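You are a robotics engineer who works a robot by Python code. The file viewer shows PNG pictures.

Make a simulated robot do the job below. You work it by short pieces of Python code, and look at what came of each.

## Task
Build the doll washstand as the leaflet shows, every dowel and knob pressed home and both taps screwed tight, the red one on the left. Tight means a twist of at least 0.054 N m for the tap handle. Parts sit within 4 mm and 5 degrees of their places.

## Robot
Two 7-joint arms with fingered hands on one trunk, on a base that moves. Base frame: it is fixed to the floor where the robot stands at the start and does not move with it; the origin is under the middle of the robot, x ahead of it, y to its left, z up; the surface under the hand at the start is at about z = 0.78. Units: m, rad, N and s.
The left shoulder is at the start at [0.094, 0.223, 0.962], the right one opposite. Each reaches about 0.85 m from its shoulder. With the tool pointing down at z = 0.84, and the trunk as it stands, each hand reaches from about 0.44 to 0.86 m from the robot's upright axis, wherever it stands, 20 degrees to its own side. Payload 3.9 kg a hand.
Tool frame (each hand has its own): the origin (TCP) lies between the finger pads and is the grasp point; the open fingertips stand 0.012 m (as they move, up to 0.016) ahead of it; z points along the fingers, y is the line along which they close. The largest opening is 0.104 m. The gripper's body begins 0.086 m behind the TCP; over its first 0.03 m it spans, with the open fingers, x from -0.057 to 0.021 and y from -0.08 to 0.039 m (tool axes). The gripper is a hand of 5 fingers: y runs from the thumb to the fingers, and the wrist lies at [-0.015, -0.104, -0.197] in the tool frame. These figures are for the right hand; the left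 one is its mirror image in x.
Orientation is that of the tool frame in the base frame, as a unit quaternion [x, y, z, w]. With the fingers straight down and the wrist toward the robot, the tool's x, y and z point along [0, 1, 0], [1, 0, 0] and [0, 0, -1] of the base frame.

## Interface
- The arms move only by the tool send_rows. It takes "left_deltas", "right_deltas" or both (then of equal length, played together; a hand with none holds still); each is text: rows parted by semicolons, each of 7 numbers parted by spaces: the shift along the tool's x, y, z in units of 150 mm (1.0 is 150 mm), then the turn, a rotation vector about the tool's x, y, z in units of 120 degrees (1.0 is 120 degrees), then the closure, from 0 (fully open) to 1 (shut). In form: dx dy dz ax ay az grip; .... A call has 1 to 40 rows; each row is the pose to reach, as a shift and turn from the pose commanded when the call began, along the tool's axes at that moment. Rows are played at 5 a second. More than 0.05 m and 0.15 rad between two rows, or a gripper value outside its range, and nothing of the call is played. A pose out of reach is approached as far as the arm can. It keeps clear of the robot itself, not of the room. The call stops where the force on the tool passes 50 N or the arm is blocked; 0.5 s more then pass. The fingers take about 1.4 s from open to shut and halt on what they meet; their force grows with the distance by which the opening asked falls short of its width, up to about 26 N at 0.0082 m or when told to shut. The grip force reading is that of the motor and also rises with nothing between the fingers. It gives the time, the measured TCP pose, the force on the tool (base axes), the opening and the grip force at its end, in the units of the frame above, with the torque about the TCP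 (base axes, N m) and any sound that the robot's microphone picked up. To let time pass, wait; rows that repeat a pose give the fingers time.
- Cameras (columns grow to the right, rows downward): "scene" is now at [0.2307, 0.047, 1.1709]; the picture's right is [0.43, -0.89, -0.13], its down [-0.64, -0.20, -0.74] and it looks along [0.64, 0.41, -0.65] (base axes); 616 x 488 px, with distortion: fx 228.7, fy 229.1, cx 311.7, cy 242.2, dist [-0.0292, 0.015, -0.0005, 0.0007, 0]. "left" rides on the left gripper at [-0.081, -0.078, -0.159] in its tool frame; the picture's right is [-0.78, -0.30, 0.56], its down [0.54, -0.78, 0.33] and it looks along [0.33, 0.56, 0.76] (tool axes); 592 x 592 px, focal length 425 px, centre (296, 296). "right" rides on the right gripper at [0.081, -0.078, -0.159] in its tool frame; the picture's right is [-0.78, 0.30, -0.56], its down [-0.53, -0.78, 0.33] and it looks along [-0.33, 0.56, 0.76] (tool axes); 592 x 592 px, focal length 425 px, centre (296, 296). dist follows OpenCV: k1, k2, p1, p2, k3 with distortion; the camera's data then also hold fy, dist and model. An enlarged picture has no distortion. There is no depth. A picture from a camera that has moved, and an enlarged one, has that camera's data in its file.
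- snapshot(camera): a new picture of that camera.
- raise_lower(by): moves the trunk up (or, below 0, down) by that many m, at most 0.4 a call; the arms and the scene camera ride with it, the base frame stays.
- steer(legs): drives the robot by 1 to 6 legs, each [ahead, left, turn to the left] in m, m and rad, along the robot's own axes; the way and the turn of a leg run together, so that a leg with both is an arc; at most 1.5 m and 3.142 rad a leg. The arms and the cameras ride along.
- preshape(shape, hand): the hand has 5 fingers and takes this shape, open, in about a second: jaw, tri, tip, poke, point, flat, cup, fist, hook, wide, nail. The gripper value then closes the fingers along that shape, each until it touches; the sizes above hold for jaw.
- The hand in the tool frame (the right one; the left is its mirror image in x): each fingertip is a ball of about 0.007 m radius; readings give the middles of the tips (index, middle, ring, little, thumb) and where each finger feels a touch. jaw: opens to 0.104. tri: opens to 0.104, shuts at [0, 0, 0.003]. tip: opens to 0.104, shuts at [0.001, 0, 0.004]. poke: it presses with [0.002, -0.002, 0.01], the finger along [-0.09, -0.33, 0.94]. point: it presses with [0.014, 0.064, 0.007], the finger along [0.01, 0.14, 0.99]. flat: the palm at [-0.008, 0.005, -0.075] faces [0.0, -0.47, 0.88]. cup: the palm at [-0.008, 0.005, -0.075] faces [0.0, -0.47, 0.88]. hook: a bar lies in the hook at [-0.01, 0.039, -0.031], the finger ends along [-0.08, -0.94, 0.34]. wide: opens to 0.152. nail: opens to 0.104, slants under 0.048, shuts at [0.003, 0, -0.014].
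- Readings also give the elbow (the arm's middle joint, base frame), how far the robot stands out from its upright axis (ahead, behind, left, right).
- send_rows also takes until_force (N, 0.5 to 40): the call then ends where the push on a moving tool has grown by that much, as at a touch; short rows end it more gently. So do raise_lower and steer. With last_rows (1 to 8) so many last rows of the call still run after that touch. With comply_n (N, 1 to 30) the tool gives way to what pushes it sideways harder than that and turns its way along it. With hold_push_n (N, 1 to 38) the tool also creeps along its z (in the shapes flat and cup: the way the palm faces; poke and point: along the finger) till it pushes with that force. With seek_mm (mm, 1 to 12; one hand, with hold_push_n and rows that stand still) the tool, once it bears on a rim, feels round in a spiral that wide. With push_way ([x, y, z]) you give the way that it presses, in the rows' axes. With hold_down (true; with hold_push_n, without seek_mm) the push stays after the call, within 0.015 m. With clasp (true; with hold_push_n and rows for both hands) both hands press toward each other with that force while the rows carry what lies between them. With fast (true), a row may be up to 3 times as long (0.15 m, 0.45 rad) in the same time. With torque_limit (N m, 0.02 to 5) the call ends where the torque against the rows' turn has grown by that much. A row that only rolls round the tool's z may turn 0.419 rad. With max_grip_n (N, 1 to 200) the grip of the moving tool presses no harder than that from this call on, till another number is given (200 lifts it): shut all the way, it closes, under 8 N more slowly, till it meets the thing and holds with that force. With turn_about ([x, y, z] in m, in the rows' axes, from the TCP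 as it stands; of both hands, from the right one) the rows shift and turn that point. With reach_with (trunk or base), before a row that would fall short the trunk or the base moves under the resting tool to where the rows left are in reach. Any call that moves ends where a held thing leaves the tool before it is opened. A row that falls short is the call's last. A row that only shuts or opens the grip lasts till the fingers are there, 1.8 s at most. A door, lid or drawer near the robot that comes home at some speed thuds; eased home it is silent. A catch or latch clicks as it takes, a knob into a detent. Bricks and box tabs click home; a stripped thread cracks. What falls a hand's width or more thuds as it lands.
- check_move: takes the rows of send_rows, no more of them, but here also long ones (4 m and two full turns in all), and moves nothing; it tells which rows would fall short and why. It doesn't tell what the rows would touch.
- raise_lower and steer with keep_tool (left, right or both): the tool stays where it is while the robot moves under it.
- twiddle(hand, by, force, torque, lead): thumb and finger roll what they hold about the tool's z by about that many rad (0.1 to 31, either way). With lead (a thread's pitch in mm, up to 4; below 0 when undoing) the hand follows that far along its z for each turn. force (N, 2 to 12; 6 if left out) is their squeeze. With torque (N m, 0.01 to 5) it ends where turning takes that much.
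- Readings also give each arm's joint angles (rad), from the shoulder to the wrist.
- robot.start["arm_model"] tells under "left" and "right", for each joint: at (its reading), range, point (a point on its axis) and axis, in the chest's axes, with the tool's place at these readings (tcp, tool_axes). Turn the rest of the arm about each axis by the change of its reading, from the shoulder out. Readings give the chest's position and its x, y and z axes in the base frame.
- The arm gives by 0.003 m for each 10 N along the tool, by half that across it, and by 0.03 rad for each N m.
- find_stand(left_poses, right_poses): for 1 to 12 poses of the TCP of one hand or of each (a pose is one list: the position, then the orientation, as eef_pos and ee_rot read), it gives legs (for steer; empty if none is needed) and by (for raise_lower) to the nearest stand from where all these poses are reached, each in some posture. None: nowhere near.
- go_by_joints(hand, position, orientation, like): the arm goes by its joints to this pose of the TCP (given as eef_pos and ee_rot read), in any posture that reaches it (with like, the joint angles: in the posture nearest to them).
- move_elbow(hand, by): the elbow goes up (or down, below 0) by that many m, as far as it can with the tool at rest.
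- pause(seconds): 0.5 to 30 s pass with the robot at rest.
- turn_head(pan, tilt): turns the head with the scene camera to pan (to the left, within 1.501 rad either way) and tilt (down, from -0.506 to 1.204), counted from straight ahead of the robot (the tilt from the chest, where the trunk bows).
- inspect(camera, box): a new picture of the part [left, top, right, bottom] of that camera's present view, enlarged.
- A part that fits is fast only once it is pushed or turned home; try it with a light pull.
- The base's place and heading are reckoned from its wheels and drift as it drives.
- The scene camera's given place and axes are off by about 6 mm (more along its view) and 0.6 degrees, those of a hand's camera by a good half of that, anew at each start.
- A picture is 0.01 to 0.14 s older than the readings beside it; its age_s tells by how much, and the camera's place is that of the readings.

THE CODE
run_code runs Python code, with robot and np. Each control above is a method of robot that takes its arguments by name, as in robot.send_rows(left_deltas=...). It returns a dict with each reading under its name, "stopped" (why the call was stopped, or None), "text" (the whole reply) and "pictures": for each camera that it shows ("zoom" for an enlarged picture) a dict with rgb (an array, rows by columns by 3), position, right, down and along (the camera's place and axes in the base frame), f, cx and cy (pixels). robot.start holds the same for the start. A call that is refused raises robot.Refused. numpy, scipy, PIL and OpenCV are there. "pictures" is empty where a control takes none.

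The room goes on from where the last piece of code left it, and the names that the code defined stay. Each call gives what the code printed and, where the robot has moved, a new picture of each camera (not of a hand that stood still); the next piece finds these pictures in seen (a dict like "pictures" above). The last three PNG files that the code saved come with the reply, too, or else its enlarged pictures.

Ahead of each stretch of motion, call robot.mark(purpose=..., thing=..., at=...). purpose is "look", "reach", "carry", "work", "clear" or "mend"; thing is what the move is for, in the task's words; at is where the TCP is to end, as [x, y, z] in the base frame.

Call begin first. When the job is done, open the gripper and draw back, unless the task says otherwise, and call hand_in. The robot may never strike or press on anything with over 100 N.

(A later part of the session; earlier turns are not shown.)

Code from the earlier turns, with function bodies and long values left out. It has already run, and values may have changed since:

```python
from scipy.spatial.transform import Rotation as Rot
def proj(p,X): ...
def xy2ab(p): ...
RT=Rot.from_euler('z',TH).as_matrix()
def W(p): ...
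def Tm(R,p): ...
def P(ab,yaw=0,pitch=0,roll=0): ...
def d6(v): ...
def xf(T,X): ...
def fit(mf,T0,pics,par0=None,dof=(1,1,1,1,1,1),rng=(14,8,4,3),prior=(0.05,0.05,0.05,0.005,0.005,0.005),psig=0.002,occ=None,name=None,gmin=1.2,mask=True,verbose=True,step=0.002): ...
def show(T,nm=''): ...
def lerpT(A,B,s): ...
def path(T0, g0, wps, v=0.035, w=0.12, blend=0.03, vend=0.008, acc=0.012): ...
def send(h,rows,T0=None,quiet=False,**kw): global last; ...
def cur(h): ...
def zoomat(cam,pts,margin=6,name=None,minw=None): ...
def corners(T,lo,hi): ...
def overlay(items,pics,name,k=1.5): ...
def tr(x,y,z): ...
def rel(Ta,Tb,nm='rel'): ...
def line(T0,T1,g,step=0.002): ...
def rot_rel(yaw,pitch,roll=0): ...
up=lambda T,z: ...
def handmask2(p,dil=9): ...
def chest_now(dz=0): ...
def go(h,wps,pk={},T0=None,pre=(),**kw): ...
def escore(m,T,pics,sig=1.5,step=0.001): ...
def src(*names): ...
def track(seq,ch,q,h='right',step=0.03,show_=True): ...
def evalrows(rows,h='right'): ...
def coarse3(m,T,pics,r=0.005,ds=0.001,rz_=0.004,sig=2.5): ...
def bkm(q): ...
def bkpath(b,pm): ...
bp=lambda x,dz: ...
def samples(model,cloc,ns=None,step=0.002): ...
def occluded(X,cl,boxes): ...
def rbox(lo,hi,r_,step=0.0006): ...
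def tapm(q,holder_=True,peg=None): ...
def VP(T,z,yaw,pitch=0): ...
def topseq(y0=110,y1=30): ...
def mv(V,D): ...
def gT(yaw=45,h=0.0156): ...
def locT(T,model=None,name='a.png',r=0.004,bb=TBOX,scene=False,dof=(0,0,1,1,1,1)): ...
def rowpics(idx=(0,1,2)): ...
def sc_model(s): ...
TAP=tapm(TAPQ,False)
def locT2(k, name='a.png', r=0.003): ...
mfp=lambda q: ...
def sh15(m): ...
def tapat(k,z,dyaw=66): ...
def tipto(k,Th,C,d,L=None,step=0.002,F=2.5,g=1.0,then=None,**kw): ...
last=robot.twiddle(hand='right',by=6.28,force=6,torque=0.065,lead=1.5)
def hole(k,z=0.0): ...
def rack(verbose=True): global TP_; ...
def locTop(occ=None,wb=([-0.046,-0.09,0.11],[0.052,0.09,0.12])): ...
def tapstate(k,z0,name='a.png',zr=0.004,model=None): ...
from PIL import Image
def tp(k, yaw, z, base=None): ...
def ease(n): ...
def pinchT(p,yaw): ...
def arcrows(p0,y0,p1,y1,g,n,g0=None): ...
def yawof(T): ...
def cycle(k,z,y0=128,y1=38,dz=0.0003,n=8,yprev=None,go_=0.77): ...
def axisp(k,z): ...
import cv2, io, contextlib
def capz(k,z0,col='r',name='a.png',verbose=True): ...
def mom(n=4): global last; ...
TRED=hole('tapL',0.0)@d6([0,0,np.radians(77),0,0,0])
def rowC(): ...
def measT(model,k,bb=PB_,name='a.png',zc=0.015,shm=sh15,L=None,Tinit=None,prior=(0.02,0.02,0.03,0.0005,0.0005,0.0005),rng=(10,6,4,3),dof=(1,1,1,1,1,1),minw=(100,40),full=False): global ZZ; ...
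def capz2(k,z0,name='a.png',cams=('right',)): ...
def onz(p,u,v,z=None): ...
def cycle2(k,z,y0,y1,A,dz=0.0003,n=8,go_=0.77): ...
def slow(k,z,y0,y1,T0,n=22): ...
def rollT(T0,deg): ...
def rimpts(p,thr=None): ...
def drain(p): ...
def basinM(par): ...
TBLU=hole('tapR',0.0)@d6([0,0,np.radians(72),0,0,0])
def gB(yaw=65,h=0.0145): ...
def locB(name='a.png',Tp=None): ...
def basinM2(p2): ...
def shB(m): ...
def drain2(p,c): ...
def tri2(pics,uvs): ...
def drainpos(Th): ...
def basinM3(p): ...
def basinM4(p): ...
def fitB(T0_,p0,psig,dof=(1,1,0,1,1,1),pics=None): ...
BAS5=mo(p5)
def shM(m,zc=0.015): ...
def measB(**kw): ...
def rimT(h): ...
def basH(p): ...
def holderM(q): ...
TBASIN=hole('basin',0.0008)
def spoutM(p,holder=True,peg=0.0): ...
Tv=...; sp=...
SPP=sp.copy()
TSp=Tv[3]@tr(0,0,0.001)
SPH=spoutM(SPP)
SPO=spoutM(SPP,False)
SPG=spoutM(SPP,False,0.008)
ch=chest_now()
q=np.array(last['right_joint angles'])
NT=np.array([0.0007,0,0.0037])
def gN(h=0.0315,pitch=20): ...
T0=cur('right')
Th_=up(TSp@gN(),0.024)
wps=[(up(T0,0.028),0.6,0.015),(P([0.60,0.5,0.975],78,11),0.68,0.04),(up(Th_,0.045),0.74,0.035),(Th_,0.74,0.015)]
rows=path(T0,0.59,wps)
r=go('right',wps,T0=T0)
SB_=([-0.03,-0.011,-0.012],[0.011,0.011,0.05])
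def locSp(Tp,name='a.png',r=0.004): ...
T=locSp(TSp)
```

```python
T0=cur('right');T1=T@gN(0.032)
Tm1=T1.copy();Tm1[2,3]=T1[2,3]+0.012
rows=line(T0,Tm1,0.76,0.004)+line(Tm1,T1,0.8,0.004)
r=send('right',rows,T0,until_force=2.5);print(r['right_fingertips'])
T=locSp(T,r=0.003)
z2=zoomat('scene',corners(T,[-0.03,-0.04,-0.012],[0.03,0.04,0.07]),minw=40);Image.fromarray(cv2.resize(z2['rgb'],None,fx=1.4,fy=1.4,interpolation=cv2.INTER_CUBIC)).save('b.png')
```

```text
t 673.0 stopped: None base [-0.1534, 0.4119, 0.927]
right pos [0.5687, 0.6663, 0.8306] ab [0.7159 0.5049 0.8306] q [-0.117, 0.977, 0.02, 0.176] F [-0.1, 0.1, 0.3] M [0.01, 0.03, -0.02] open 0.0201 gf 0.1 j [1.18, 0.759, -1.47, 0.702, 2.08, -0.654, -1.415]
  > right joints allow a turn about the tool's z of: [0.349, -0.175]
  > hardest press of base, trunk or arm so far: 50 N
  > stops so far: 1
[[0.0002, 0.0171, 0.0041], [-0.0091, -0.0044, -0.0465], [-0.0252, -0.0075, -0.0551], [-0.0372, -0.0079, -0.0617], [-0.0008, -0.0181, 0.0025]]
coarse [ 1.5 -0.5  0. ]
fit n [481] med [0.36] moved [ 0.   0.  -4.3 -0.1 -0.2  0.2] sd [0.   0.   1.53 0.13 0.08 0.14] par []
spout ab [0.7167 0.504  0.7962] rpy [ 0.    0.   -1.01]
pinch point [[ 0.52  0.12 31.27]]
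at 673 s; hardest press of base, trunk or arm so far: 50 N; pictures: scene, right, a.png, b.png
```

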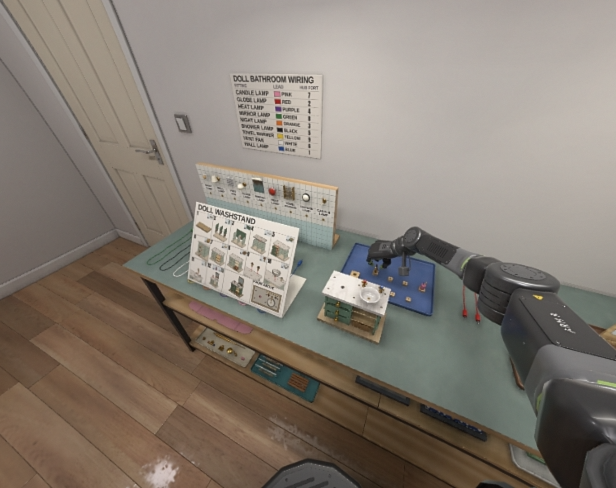

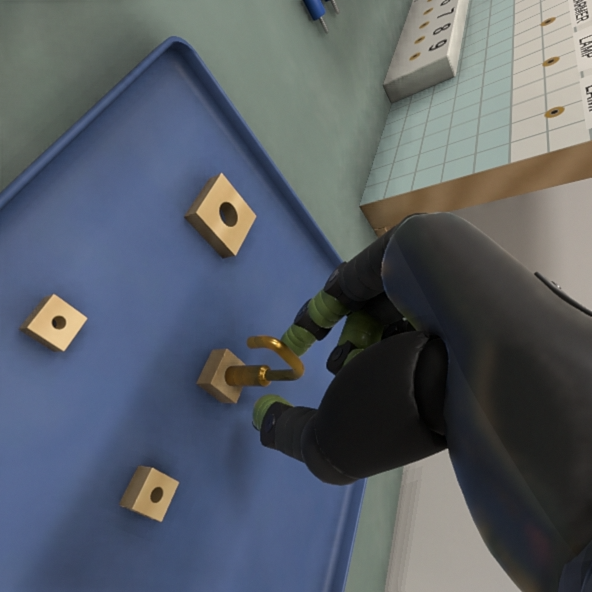

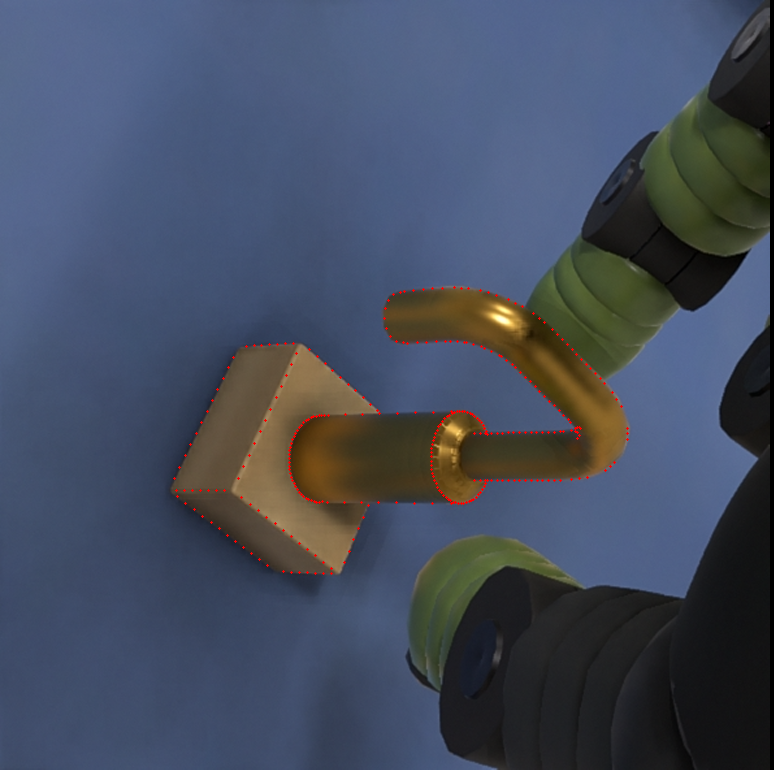

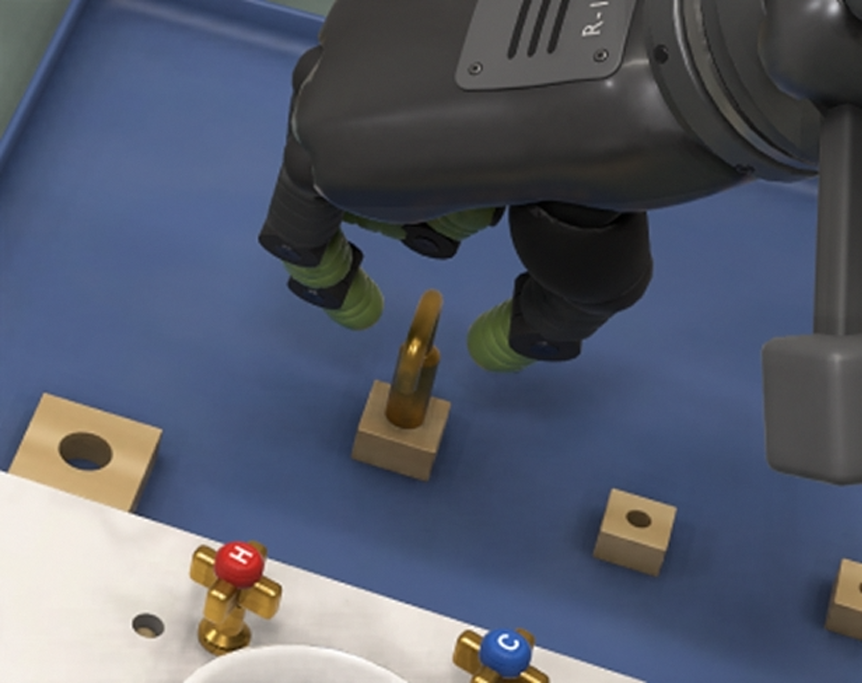

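```python
T0=cur('right');T1=T0.copy();T1[:3,3]+=T[:3,:3]@np.array([-0.0006,-0.0001,0.0003])
r=send('right',[(T1,.86),(T1,1),(T1,1)],T0,max_grip_n=8);print(r['right_fingertips'])
Tc=cur('right');Tq=locSp(T,r=0.002)
z=handmask2(zoomat('right',corners(Tq,*SB_),minw=100),15)
Tt,_=fit(shM(SPO,0.03),Tq@tr(0,0,0.03),[z],rng=(8,5,3),step=0.0006,gmin=0.8,prior=(0.03,0.03,0.05,0.0005,0.0005,0.0002));Tt=Tt@tr(0,0,-0.03);rel(Tq,Tt,'spout vs holder')
```

```text
t 676.0 stopped: stopped in row 3 (right hand): the held thing left the tool; the commanded pose is now the measured one base [-0.1534, 0.4119, 0.927]
right pos [0.5689, 0.6665, 0.8307] ab [0.7161 0.505  0.8307] q [-0.117, 0.977, 0.02, 0.176] F [0.4, 0.1, 0.1] M [-0.01, -0.02, 0.01] open 0.0006 gf 7.7 j [1.18, 0.763, -1.471, 0.707, 2.08, -0.653, -1.412]
  > left_mean force: [-0.09, 0.27, 0.1]
  > right_mean force: [0.59, -0.02, 0.14]
  > right joints allow a turn about the tool's z of: [0.175, -0.175]
  > hardest press of base, trunk or arm so far: 50 N
  > stops so far: 1
  > stopped in row 3 (right hand): the held thing left the tool; the commanded pose is now the measured one
[[0.0014, 0.0027, 0.0034], [-0.0095, -0.0027, -0.0518], [-0.0255, -0.007, -0.0591], [-0.0364, -0.008, -0.0658], [-0.0015, -0.004, 0.0014]]
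coarse [-2.  2.  0.]
fit n [274] med [0.35] moved [ 0.   0.  11.8  2.6  2.4 -3.4] sd [0.   0.   3.34 0.28 0.17 0.35] par []
spout ab [0.7174 0.5084 0.7928] rpy [ 0.    0.   -0.34]
pinch point [[-1.75 -4.51 32.61]]
fit n [164] med [0.3] moved [-21.2 -38.8  84.9  -7.   -3.3   6. ] sd [2.89 3.55 4.95 0.51 0.31 0.56] par []
spout vs holder mm [-5.85 -3.92  6.02] deg [-1.31 -2.17  4.89]
at 676 s; hardest press of base, trunk or arm so far: 50 N; pictures: scene, right, a.png
```

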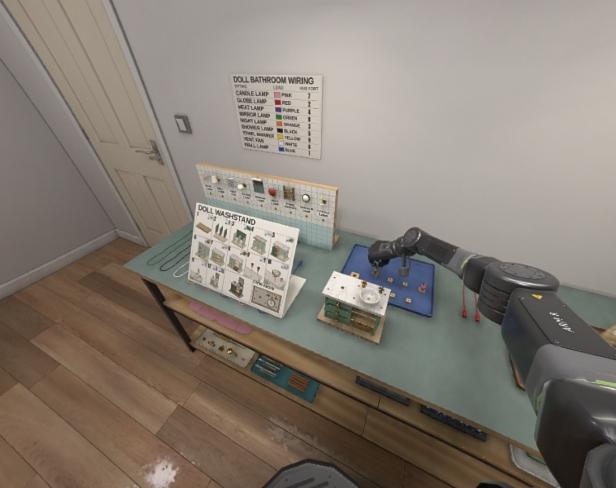

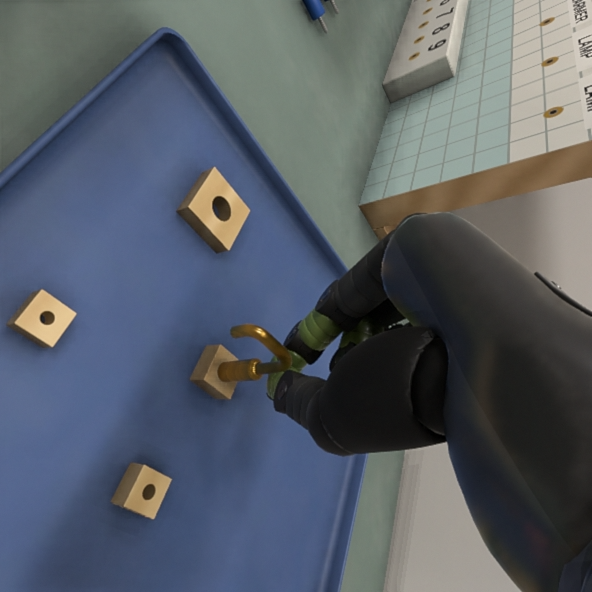

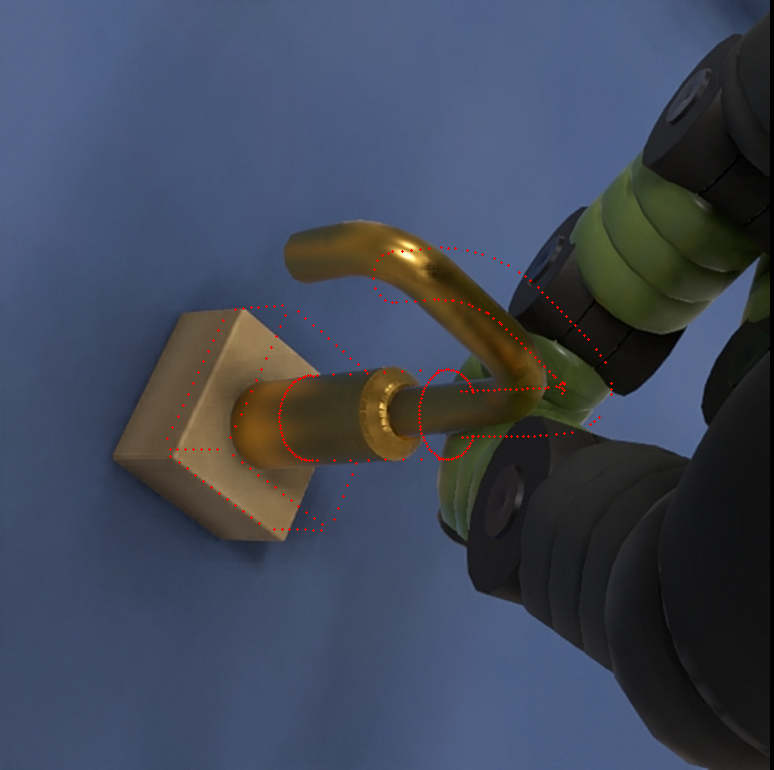

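```python
robot.mark(purpose='mend',thing='spout',at=[float(v) for v in (T@tr(-0.004,0,0)@gN())[:3,3]])
T0=cur('right');T1=T0.copy();T1[:3,3]+=T[:3,:3]@np.array([-0.002,0,0.0])
r=send('right',[(T0,.82),(T1,.82),(T1,.82)],T0);print(r['right_fingertips'])
HOLD=dict(boxes=SPH['boxes'])
def locSp2(Tp,name='a.png',r=0.007):
    z=handmask2(zoomat('right',corners(Tp,[-0.035,-0.013,-0.012],[0.012,0.013,0.05]),minw=100),15)
    Th_=coarse3(SPH,Tp,[z],r=r,ds=0.0005,rz_=0)
    Th_,_=fit(HOLD,Th_,[z],dof=(0,0,1,1,1,0),rng=(10,6,3),step=0.0006,gmin=0.8,prior=(1,1,0.02,0.002,0.002,0.002),occ=[(Th_,SPO)]);show(Th_,'holder')
    best=max((escore(SPO,Th_@d6([rx,ry,rz,0,0,0]),[z],2.5),rx,ry,rz) for rx in np.radians([-4,-2,0,2,4]) for ry in np.radians([-4,-2,0,2,4]) for rz in np.radians([-15,-10,-5,0,5,10,15]))
    Ts_,_=fit(SPO,Th_@d6(list(best[1:])+[0,0,0]),[z],rng=(8,5,3),step=0.0006,gmin=0.8,prior=(0.03,0.03,0.05,0.0001,0.0001,0.00005));rel(Th_,Ts_,'spout in holder')
    overlay([(Ts_,SPO),(Th_,HOLD)],[z],name,k=1.3)
    ft=np.array(last['right_fingertips'])[[0,4]];print('tips',(xf(np.linalg.inv(Ts_)@cur('right'),ft)*1000).round(2).tolist(),'NT',(xf(np.linalg.inv(Ts_)@cur('right'),NT[None])*1000).round(2))
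    return Th_,Ts_
NT=np.array([0.0,0,0.0036])
Thd,Ts_=locSp2(T@tr(-0.004,0,0))
```

```text
t 677.4 stopped: None base [-0.1534, 0.4119, 0.927]
right pos [0.5659, 0.6659, 0.8315] ab [0.7131 0.5052 0.8315] q [-0.117, 0.977, 0.02, 0.176] F [0.5, -0.4, -0.6] M [0.02, -0.05, 0.0] open 0.019 gf 0.0 j [1.18, 0.77, -1.477, 0.726, 2.073, -0.646, -1.4]
  > right joints allow a turn about the tool's z of: [0.175, -0.349]
  > hardest press of base, trunk or arm so far: 50 N
  > stops so far: 1
[[0.0009, 0.0166, 0.0038], [-0.008, -0.0041, -0.0474], [-0.0257, -0.0069, -0.0549], [-0.0372, -0.0089, -0.0624], [0.0009, -0.0179, 0.0035]]
coarse [-5. -0.  0.]
fit n [223] med [0.52] moved [ 0.   0.  19.6  1.8  0.7  0. ] sd [0.   0.   2.7  0.04 0.02 0.  ] par []
holder ab [0.7095 0.5047 0.7962] rpy [0.   0.   0.11]
fit n [262] med [0.2] moved [-18.2 -11.4  10.7   1.1   0.6  -1.4] sd [1.58 1.52 2.32 0.2  0.14 0.29] par []
spout in holder mm [ 1.27  0.53 -1.33] deg [ 1.09 -4.58 -4.48]
tips [[4.3, 17.87, 30.88], [6.49, -16.55, 31.71]] NT [[ 6.2   1.37 31.57]]
at 677 s; hardest press of base, trunk or arm so far: 50 N; pictures: scene, right, a.png
```

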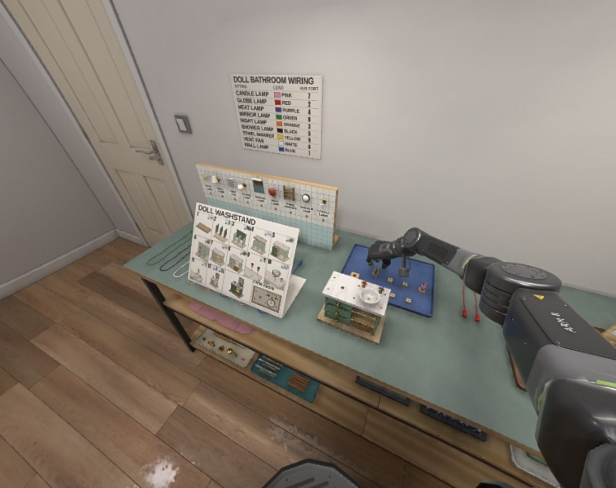

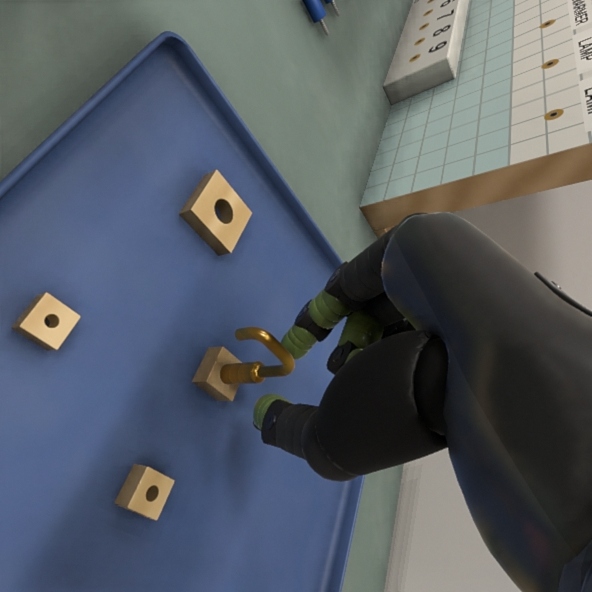

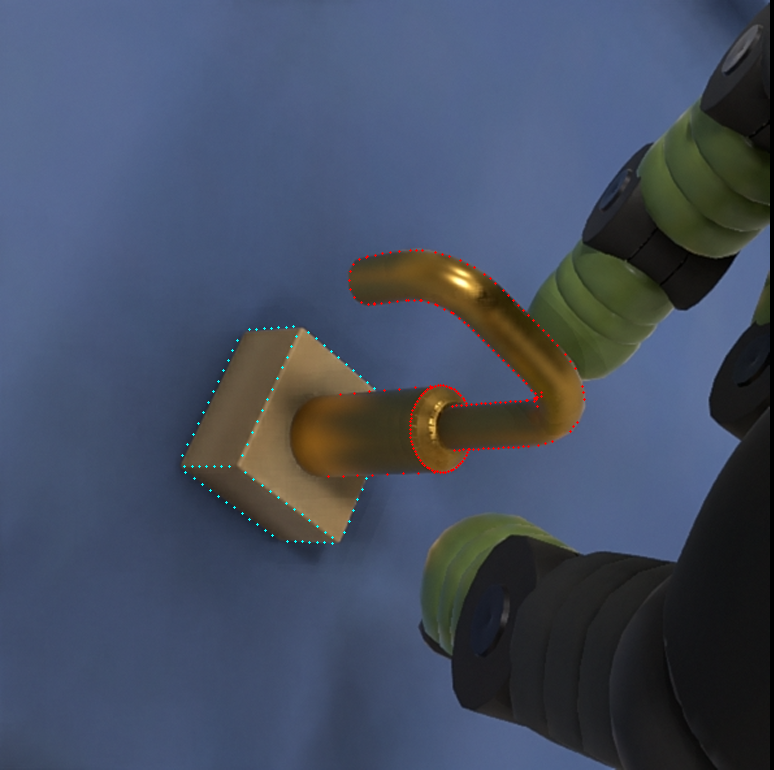

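```python
def xfm(m,D):
    # rigidly moved copy of a model made of lines (for the holder in the spout's frame)
    return m
def spj(p):
    # holder's edges as lines in the spout's frame; the spout rocks on its rim
    rx,ry,rz=np.array(p)*20;D=np.linalg.inv(d6([rx,ry,rz,0,0,0.005*np.hypot(rx,ry)])@tr(0,0,0)) 
    w,t=SPP[10],SPP[11];c=lambda x,y,z:xf(D,np.array([[x,y,z]]))[0]
    m=dict(SPO);m['lines']=[(c(-w,-w,0),c(-w,w,0)),(c(-w,-w,0),c(w,-w,0)),(c(-w,w,0),c(w,w,0)),(c(w,-w,0),c(w,w,0)),(c(-w,-w,-t),c(-w,w,-t)),(c(-w,-w,-t),c(w,-w,-t)),(c(-w,-w,0),c(-w,-w,-t)),(c(-w,w,0),c(-w,w,-t)),(c(w,-w,0),c(w,-w,-t))];return m
def locSp3(Ts0,Th0,name='a.png',n=3):
    outs=[]
    for i in range(n):
        z=handmask2(zoomat('right',corners(Ts0,[-0.032,-0.012,-0.012],[0.012,0.012,0.05]),minw=100+3*i),15)
        rv=Rot.from_matrix(Th0[:3,:3].T@Ts0[:3,:3]).as_rotvec();Ti=Ts0.copy()
        T_,p=fit(spj,Ti,[z],par0=rv/20,rng=(8,5,3),step=0.0006,gmin=0.8,prior=(0.03,0.03,0.05,0.003,0.003,0.003),psig=0.002,verbose=i==0)
        outs.append(xf(np.linalg.inv(T_)@cur('right'),NT[None])[0]*1000)
    print('NT in spout frame',np.round(outs,2).tolist());show(T_,'spout');overlay([(T_,spj(p))],[z],name,k=1.3);return T_,np.mean(outs,0)/1000,z
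Ts2,o,z=locSp3(Ts_,Thd)
ft=np.array(last['right_fingertips'])[[0,4]];Tc=cur('right')
im=cv2.resize(z['rgb'],None,fx=1.6,fy=1.6,interpolation=cv2.INTER_CUBIC)
for f in xf(Tc,ft):
    c=proj(z,f[None])[0];rr=np.linalg.norm(proj(z,(f+z['right']*0.007)[None])[0]-c);cv2.circle(im,(int(c[0]*1.6),int(c[1]*1.6)),int(rr*1.6),(255,0,0),1)
Image.fromarray(im).save('b.png')
```

```text
fit n [485] med [0.26] moved [ 3.7  0.9 -3.9  0.2  0.3 -0.3] sd [1.23 1.42 2.16 0.12 0.09 0.2 ] par [ 0.34 -2.67 -3.29]
NT in spout frame [[5.95, 1.23, 31.85], [5.93, 1.22, 31.89], [5.94, 1.23, 31.87]]
spout ab [0.7111 0.5056 0.7946] rpy [ 1.32 -4.52 -4.6 ]
at 677 s; hardest press of base, trunk or arm so far: 50 N; pictures: a.png, b.png
```

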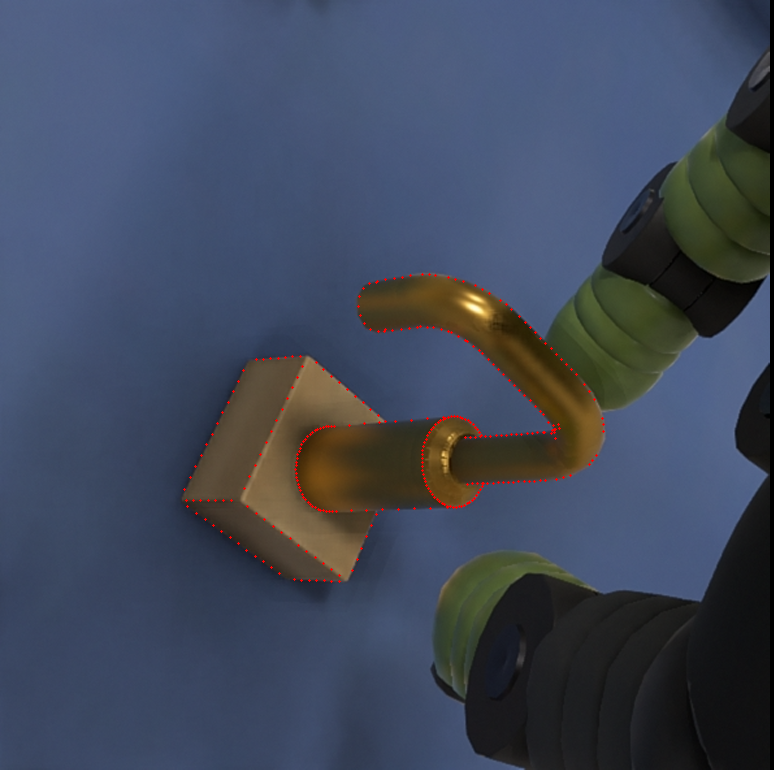

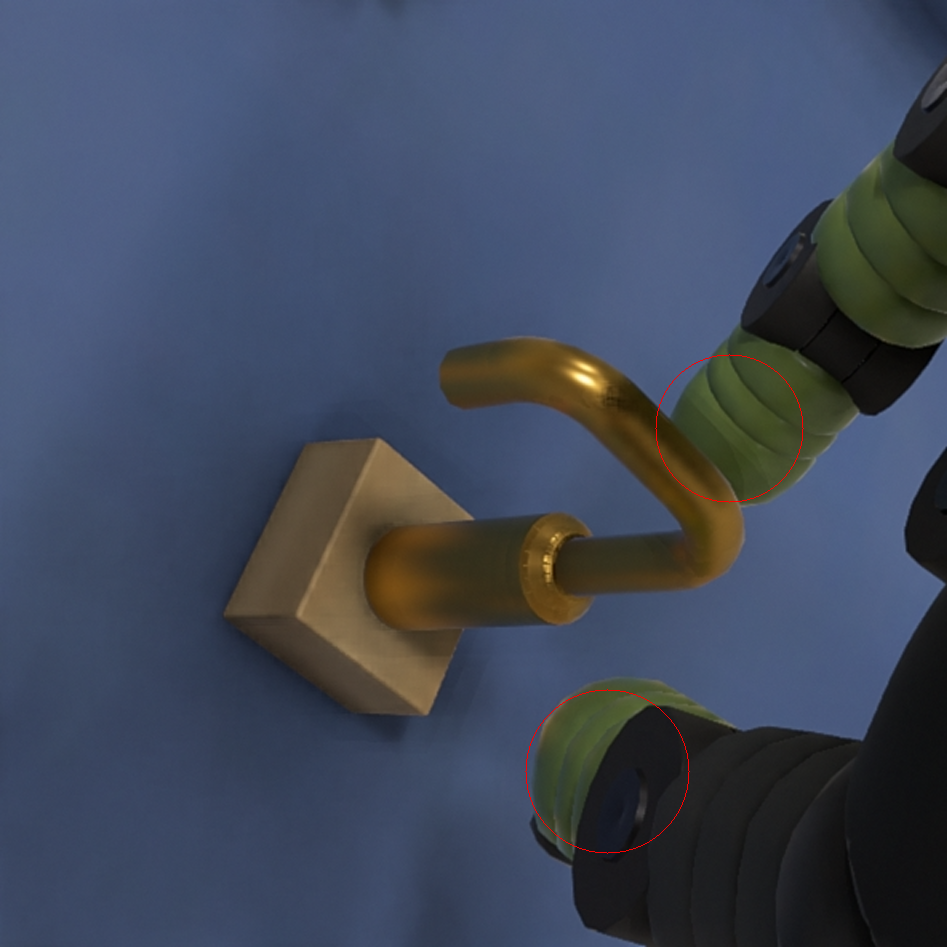

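```python
T0=cur('right');T1=T0.copy();T1[:3,3]+=Ts2[:3,:3]@(np.array([0,0,0.0315])-o)
rows=line(T0,T1,0.82,0.003)+[(T1,0.88),(T1,0.88)]
r=send('right',rows,T0);print(r['right_fingertips'])
Ts3,o,z=locSp3(Ts2,Thd)
def balls(z,name='b.png',ft=None):
    ft=np.array(last['right_fingertips'])[[0,4]] if ft is None else ft;Tc=cur('right');im=cv2.resize(z['rgb'],None,fx=1.6,fy=1.6,interpolation=cv2.INTER_CUBIC)
    for f in xf(Tc,ft):
        c=proj(z,f[None])[0];rr=np.linalg.norm(proj(z,(f+z['right']*0.0075)[None])[0]-c);cv2.circle(im,(int(c[0]*1.6),int(c[1]*1.6)),int(rr*1.6),(255,0,0),1)
    Image.fromarray(im).save(name)
balls(z)
```

```text
t 679.6 stopped: None base [-0.1534, 0.4119, 0.927]
right pos [0.5603, 0.6647, 0.8307] ab [0.7073 0.5054 0.8307] q [-0.117, 0.977, 0.02, 0.176] F [-0.6, -1.2, -1.0] M [-0.02, 0.02, 0.01] open 0.0126 gf 0.1 j [1.18, 0.794, -1.491, 0.782, 2.054, -0.623, -1.36]
  > left_mean force: [0.15, -0.01, -0.07]
  > right_mean force: [-0.02, 0.07, -0.04]
  > right joints allow a turn about the tool's z of: [0.175, -0.349]
  > hardest press of base, trunk or arm so far: 50 N
  > stops so far: 1
[[0.0015, 0.0131, 0.0037], [-0.009, -0.0041, -0.0462], [-0.0257, -0.0069, -0.0549], [-0.0368, -0.0082, -0.0604], [-0.0002, -0.0144, 0.0032]]
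fit n [467] med [0.28] moved [-36.3  -1.2   8.6   0.2  -0.7  -0.1] sd [1.33 1.46 2.09 0.13 0.09 0.2 ] par [-1.36 -2.77 -2.9 ]
NT in spout frame [[-0.21, -0.78, 31.83], [-0.21, -0.79, 31.83], [-0.2, -0.78, 31.82]]
spout ab [0.7112 0.5048 0.7946] rpy [-0.79 -4.61 -4.11]
at 680 s; hardest press of base, trunk or arm so far: 50 N; pictures: scene, right, a.png, b.png
```

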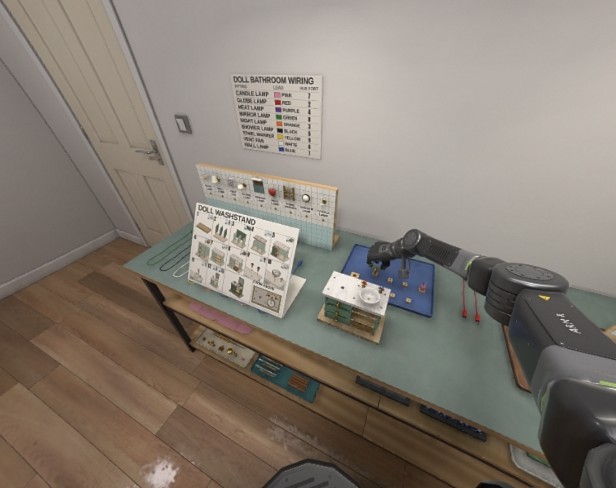

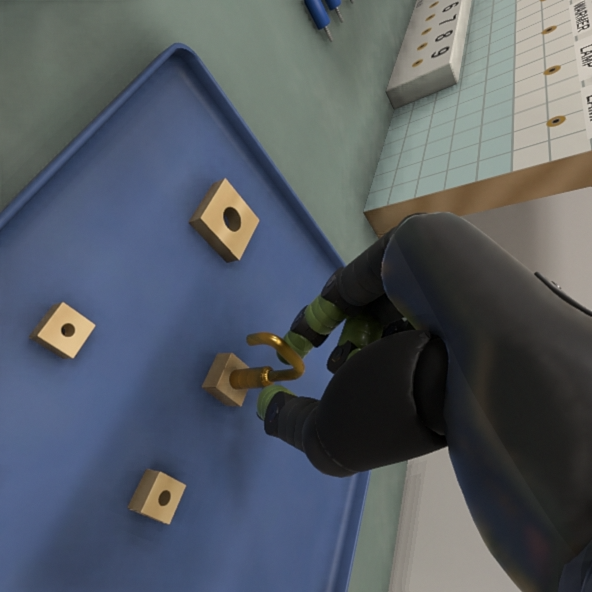

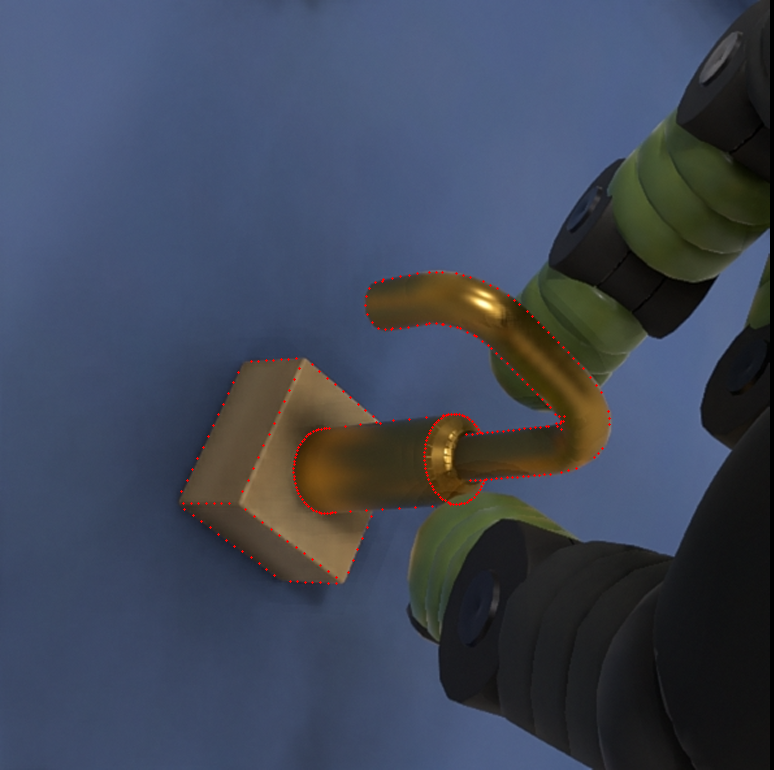

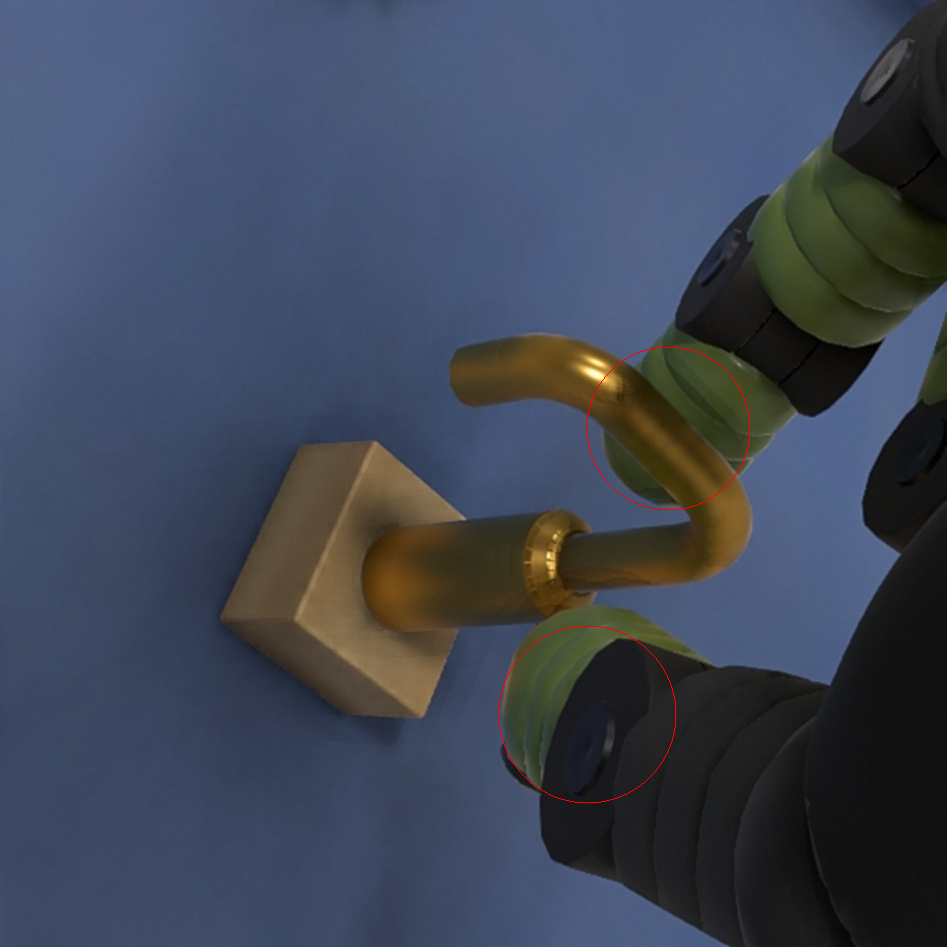

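```python
T0=cur('right')
r=send('right',[(T0,0.972),(T0,0.972),(T0,0.972)],T0,max_grip_n=5);print(r['right_fingertips'])
Ts4,o,z=locSp3(Ts3,Thd);balls(z)
```

```text
t 681.4 stopped: None base [-0.1534, 0.4119, 0.927]
right pos [0.5598, 0.6648, 0.8308] ab [0.7069 0.5056 0.8308] q [-0.117, 0.977, 0.02, 0.176] F [1.4, -0.4, 0.5] M [0.0, 0.0, -0.01] open 0.0051 gf 5.3 j [1.18, 0.796, -1.492, 0.787, 2.053, -0.621, -1.356]
  > left_mean force: [-0.09, 0.1, 0.02]
  > right_mean force: [0.08, 0.13, 0.09]
  > right_touch: [[0.0006, 0.0032, 0.0046], -, -, -, [0.0009, -0.0033, 0.0023]]
  > right joints allow a turn about the tool's z of: [0.175, -0.349]
  > hardest press of base, trunk or arm so far: 50 N
  > stops so far: 1
[[0.0025, 0.007, 0.0041], [-0.0089, -0.0034, -0.0563], [-0.025, -0.0058, -0.0619], [-0.0355, -0.0072, -0.068], [0.0008, -0.0094, 0.0023]]
fit n [445] med [0.3] moved [ -1.5 -14.3  35.9  -0.1  -0.    0.3] sd [1.72 1.33 2.68 0.14 0.1  0.21] par [-1.5  -3.52 -1.31]
NT in spout frame [[-0.07, -0.57, 31.74], [-0.07, -0.57, 31.74], [-0.07, -0.58, 31.74]]
spout ab [0.7111 0.5048 0.7948] rpy [-1.07 -5.39 -2.01]
at 681 s; hardest press of base, trunk or arm so far: 50 N; pictures: scene, right, a.png, b.png
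```

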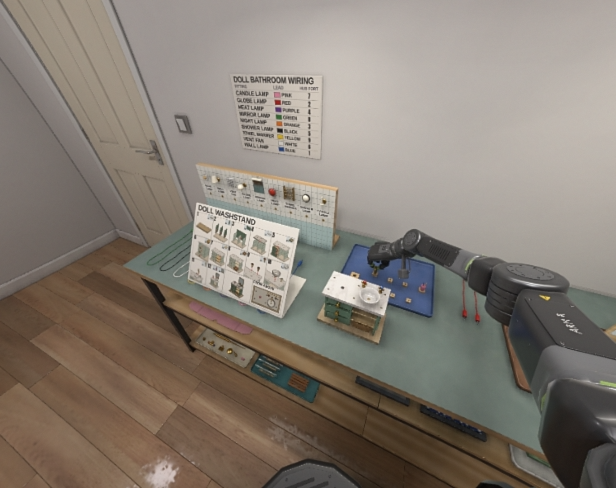

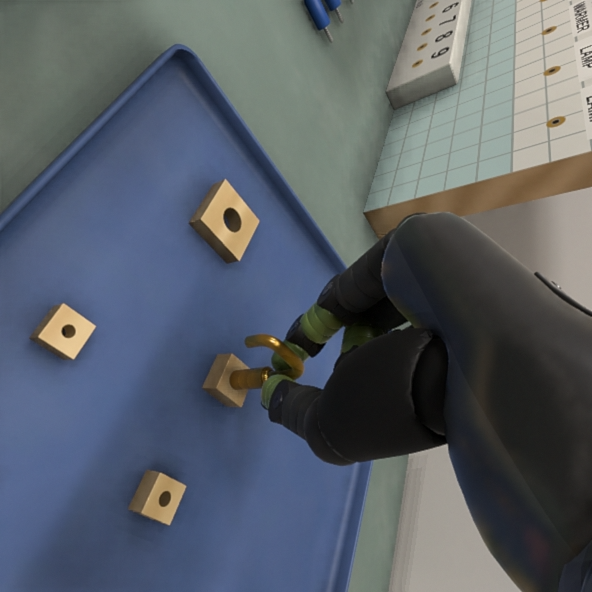

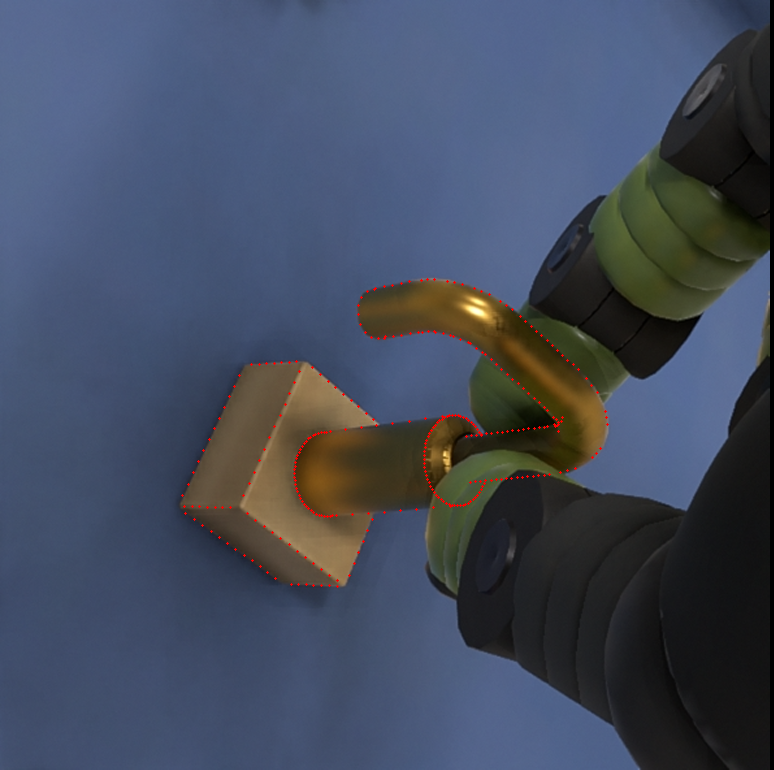

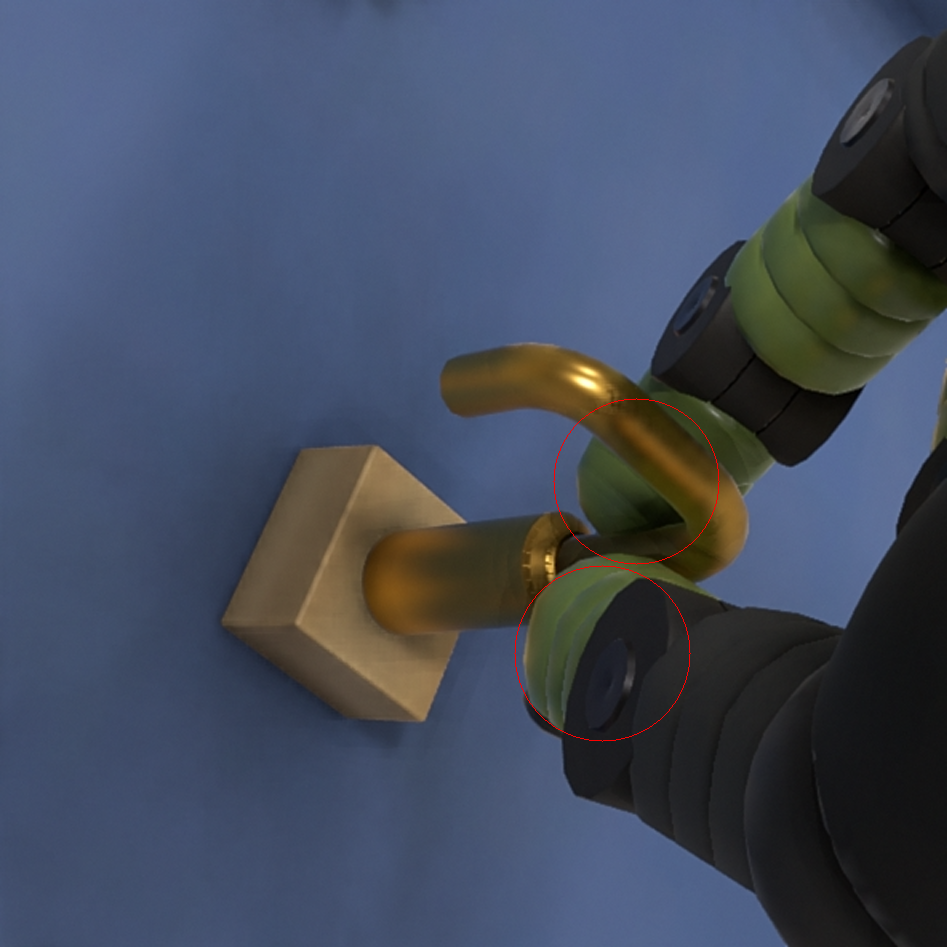

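```python
T0=cur('right');G0=np.linalg.inv(T0)@Ts4;GS=0.972
robot.mark(purpose='carry',thing='spout',at=[float(v) for v in (hole('spout',0)@np.linalg.inv(G0))[:3,3]])
T2=T0.copy();T2[:3,3]+=Ts4[:3,2]*0.004+np.array([0,0,0.007]);T3=up(T2,0.022)
r=send('right',line(T0,T2,GS,0.002)+line(T2,T3,GS,0.006),T0,until_force=3);print(r['right_fingertips'])
def fitSp(Tp,z,pegfit=False,prior=(0.05,0.05,0.08,0.0005,0.0005,0.0005)):
    m=shM(SPG,0.0315);base=Tp@tr(0,0,0.0315)
    best=max((escore(m,base@d6([rx,ry,rz,0,0,0]),[z],2.5),rx,ry,rz) for rx in np.radians([-4,-2,0,2,4]) for ry in np.radians([-6,-4,-2,0,2,4,6]) for rz in np.radians([-10,-5,0,5,10]))
    T_,_=fit(m,base@d6(list(best[1:])+[0,0,0]),[z],rng=(10,6,3),step=0.0006,gmin=0.8,prior=prior);return T_@tr(0,0,-0.0315)
Tc=cur('right');z=handmask2(zoomat('right',corners(Tc@G0,*SB_),minw=100),15)
Tt=fitSp(Tc@G0,z);rel(Tc@G0,Tt,'in hand');show(Tt)
def pegM(p):
    pp=np.array([(p[1],-p[0]),(p[1],0)]);return dict(lathes=[dict(prof=pp,rings=[0],sil=[0,0],org=np.zeros(3))],occ=SPO['occ']+[dict(prof=pp,org=np.zeros(3))])
L_=max((escore(pegM([L,0.0024]),Tt,[z],1.5),L) for L in np.arange(0.005,0.0105,0.00025))[1]
_,pg=fit(pegM,Tt,[z],par0=[L_,0.0024],dof=(0,0,0,0,0,0),rng=(4,3),step=0.0004);overlay([(Tt,SPO),(Tt,pegM(pg))],[z],'a.png',k=1.4)
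```

```text
t 684.0 stopped: None base [-0.1534, 0.4119, 0.927]
right pos [0.5611, 0.6634, 0.8619] ab [0.7078 0.504  0.8619] q [-0.117, 0.977, 0.02, 0.176] F [-0.5, -0.3, 0.4] M [-0.01, 0.01, 0.0] open 0.0041 gf 5.1 j [1.241, 0.846, -1.515, 0.874, 1.993, -0.646, -1.26]
  > right_touch: [[0.0022, 0.0022, 0.0033], -, -, -, [0.0015, -0.0033, 0.0037]]
  > right joints allow a turn about the tool's z of: [0.175, -0.524]
  > hardest press of base, trunk or arm so far: 50 N
  > stops so far: 1
[[0.0025, 0.007, 0.0041], [-0.0083, -0.0026, -0.0565], [-0.0246, -0.0055, -0.0641], [-0.0372, -0.0058, -0.0692], [0.0017, -0.0093, 0.0031]]
fit n [272] med [0.23] moved [ 18.3 -18.3  -9.7  -0.4  -0.1  -0.3] sd [1.67 1.29 2.62 0.22 0.19 0.27] par []
in hand mm [ 0.19 -1.72 -0.22] deg [-2.95 -1.08 -0.49]
 ab [0.7107 0.5016 0.8269] rpy [-3.99 -6.42 -2.4 ]
fit n [54] med [0.1] moved [0. 0. 0. 0. 0. 0.] sd [0. 0. 0. 0. 0. 0.] par [7.95 2.44]
at 684 s; hardest press of base, trunk or arm so far: 50 N; pictures: scene, right, a.png
```

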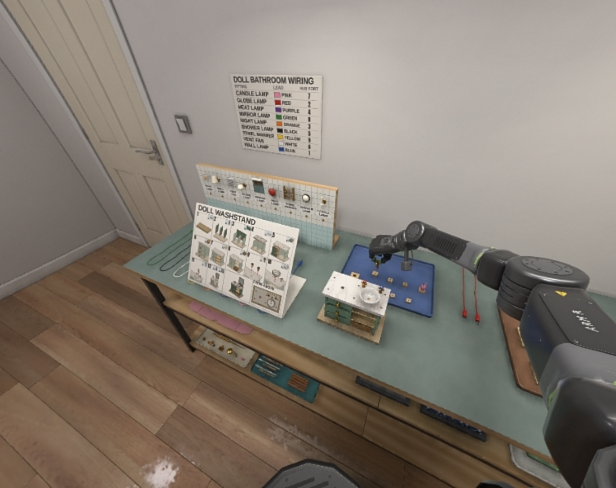

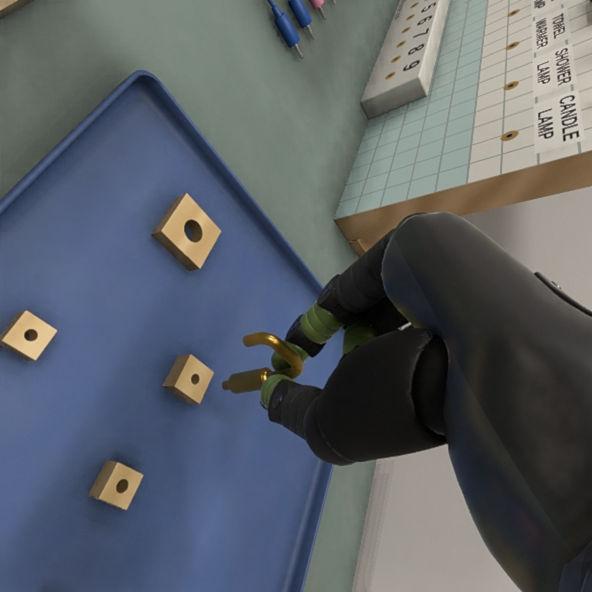

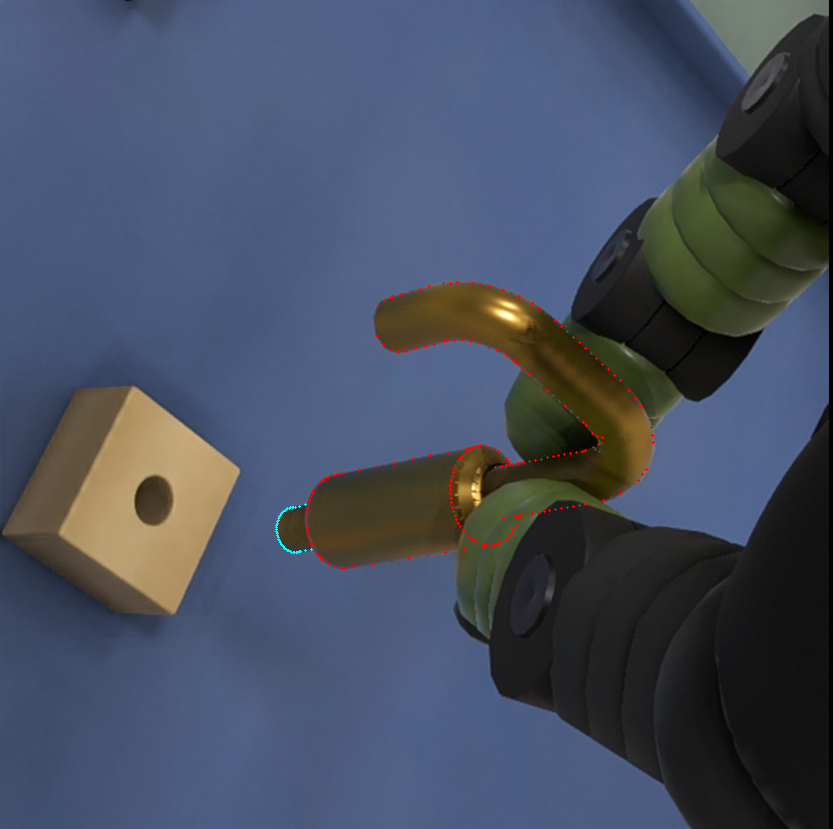

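```python
Gp=np.linalg.inv(Tc)@Tt;Gi=np.linalg.inv(Gp)
Tend=hole('spout',0.024)@Gi;T0=cur('right');show(T0,'now');show(Tend,'end')
mid=lerpT(T0,Tend,0.5);mid[:3,3]=W([0.62,0.498,0.975]);mid2=Tend.copy();mid2[:3,3]=Tend[:3,3]+RT@np.array([0.02,0,0.012])
wps=[(mid,GS,0.028),(mid2,GS,0.025),(Tend,GS,0.012)]
pk=dict(acc=0.007,blend=0.03)
rows=path(T0,GS,wps,**pk);print(len(rows),evalrows(rows))
for T_,g in rows[::2]: print(xy2ab(xf(T_@Gp,np.array([[0,0,-0.008]]))[0]))
r=go('right',wps,T0=T0,pk=pk);print(r['right_fingertips'])
def measSp(model=None,**kw): return measT(model or SPG,'spout',bb=SB_,shm=lambda m:shM(m,0.0315),zc=0.0315,L=0.008,prior=(0.04,0.04,0.06,0.001,0.001,0.001),rng=(10,6,4,3),**kw)
Tc,C,Th=measSp()
```

```text
now ab [0.7063 0.5035 0.862 ] rpy [-179.91   20.2   179.47]
end ab [0.5097 0.493  0.9756] rpy [175.76  13.88 179.39]
13 (np.float64(0.5831632295570599), np.float64(1.1489426202567903), np.float64(0.11219978764983618), array([ 1.5348,  1.3116, -1.6942,  1.9301,  1.4854, -0.6648, -0.3417]))
[0.7049 0.5007 0.8274]
[0.6799 0.4996 0.8592]
[0.6469 0.4982 0.9012]
[0.6092 0.4967 0.9316]
[0.5623 0.4949 0.9398]
[0.529  0.4938 0.942 ]
[0.5102 0.4938 0.9321]
elbow z 1.15 1.17 1.19 1.21 1.21 1.21 1.21 1.21 | least margin 0.58 j4
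t 687.8 stopped: None base [-0.1534, 0.4119, 0.927]
right pos [0.3722, 0.6051, 0.9786] ab [0.5103 0.4942 0.9786] q [-0.124, 0.984, 0.052, 0.117] F [-0.6, 0.1, -0.1] M [-0.06, 0.03, 0.01] open 0.0061 gf 4.9 j [1.55, 1.309, -1.71, 1.923, 1.496, -0.656, -0.353]
  > right_touch: [[0.002, 0.0018, 0.0032], -, -, -, [0.0011, -0.0023, 0.0029]]
  > right joints allow a turn about the tool's z of: [2.793, -2.967]
  > hardest press of base, trunk or arm so far: 50 N
  > stops so far: 1
   rows 13 err mm [-0.1  2.6  1.2] mrad [-2. -1. -3.]
elbow [0.3804 0.0953 1.2141]
[[0.0005, 0.0071, 0.0031], [-0.0087, -0.0027, -0.0574], [-0.0246, -0.0055, -0.0641], [-0.0368, -0.0064, -0.0691], [0.0009, -0.0095, 0.0019]]
base mm [-0.14  0.    0.  ] deg [ 0.    0.   -0.24]
top on base mm [-0.29 -0.34  0.  ] deg [ 0.   0.  -0.2]
fit n [695] med [0.07] moved [ 0.3  1.   1.9 -0.3  0.2 -0. ] sd [0.75 1.16 0.34 0.16 0.11 0.09] par []
fit n [286] med [0.05] moved [ 0.4 -2.   0.9 -0.4 -0.2  0.7] sd [1.27 1.28 1.09 0.28 0.14 0.22] par []
fit n [259, 265] med [0.39, 0.44] moved [ 46.5 -14.2 -27.2  -1.   -0.6   1.2] sd [1.35 1.44 3.98 0.06 0.04 0.06] par []
vs pred mm [-0.57  0.88  1.19] deg [ 2.67 -0.78 -1.58]
vs hole mm [ 0.71  3.55 26.5 ] deg [ 2.71 -0.91 -1.57]
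axis lean x,y deg [-0.98 -2.68] peg tip [ 0.84  3.92 18.51]
at 688 s; hardest press of base, trunk or arm so far: 50 N; pictures: scene, right, a.png
```

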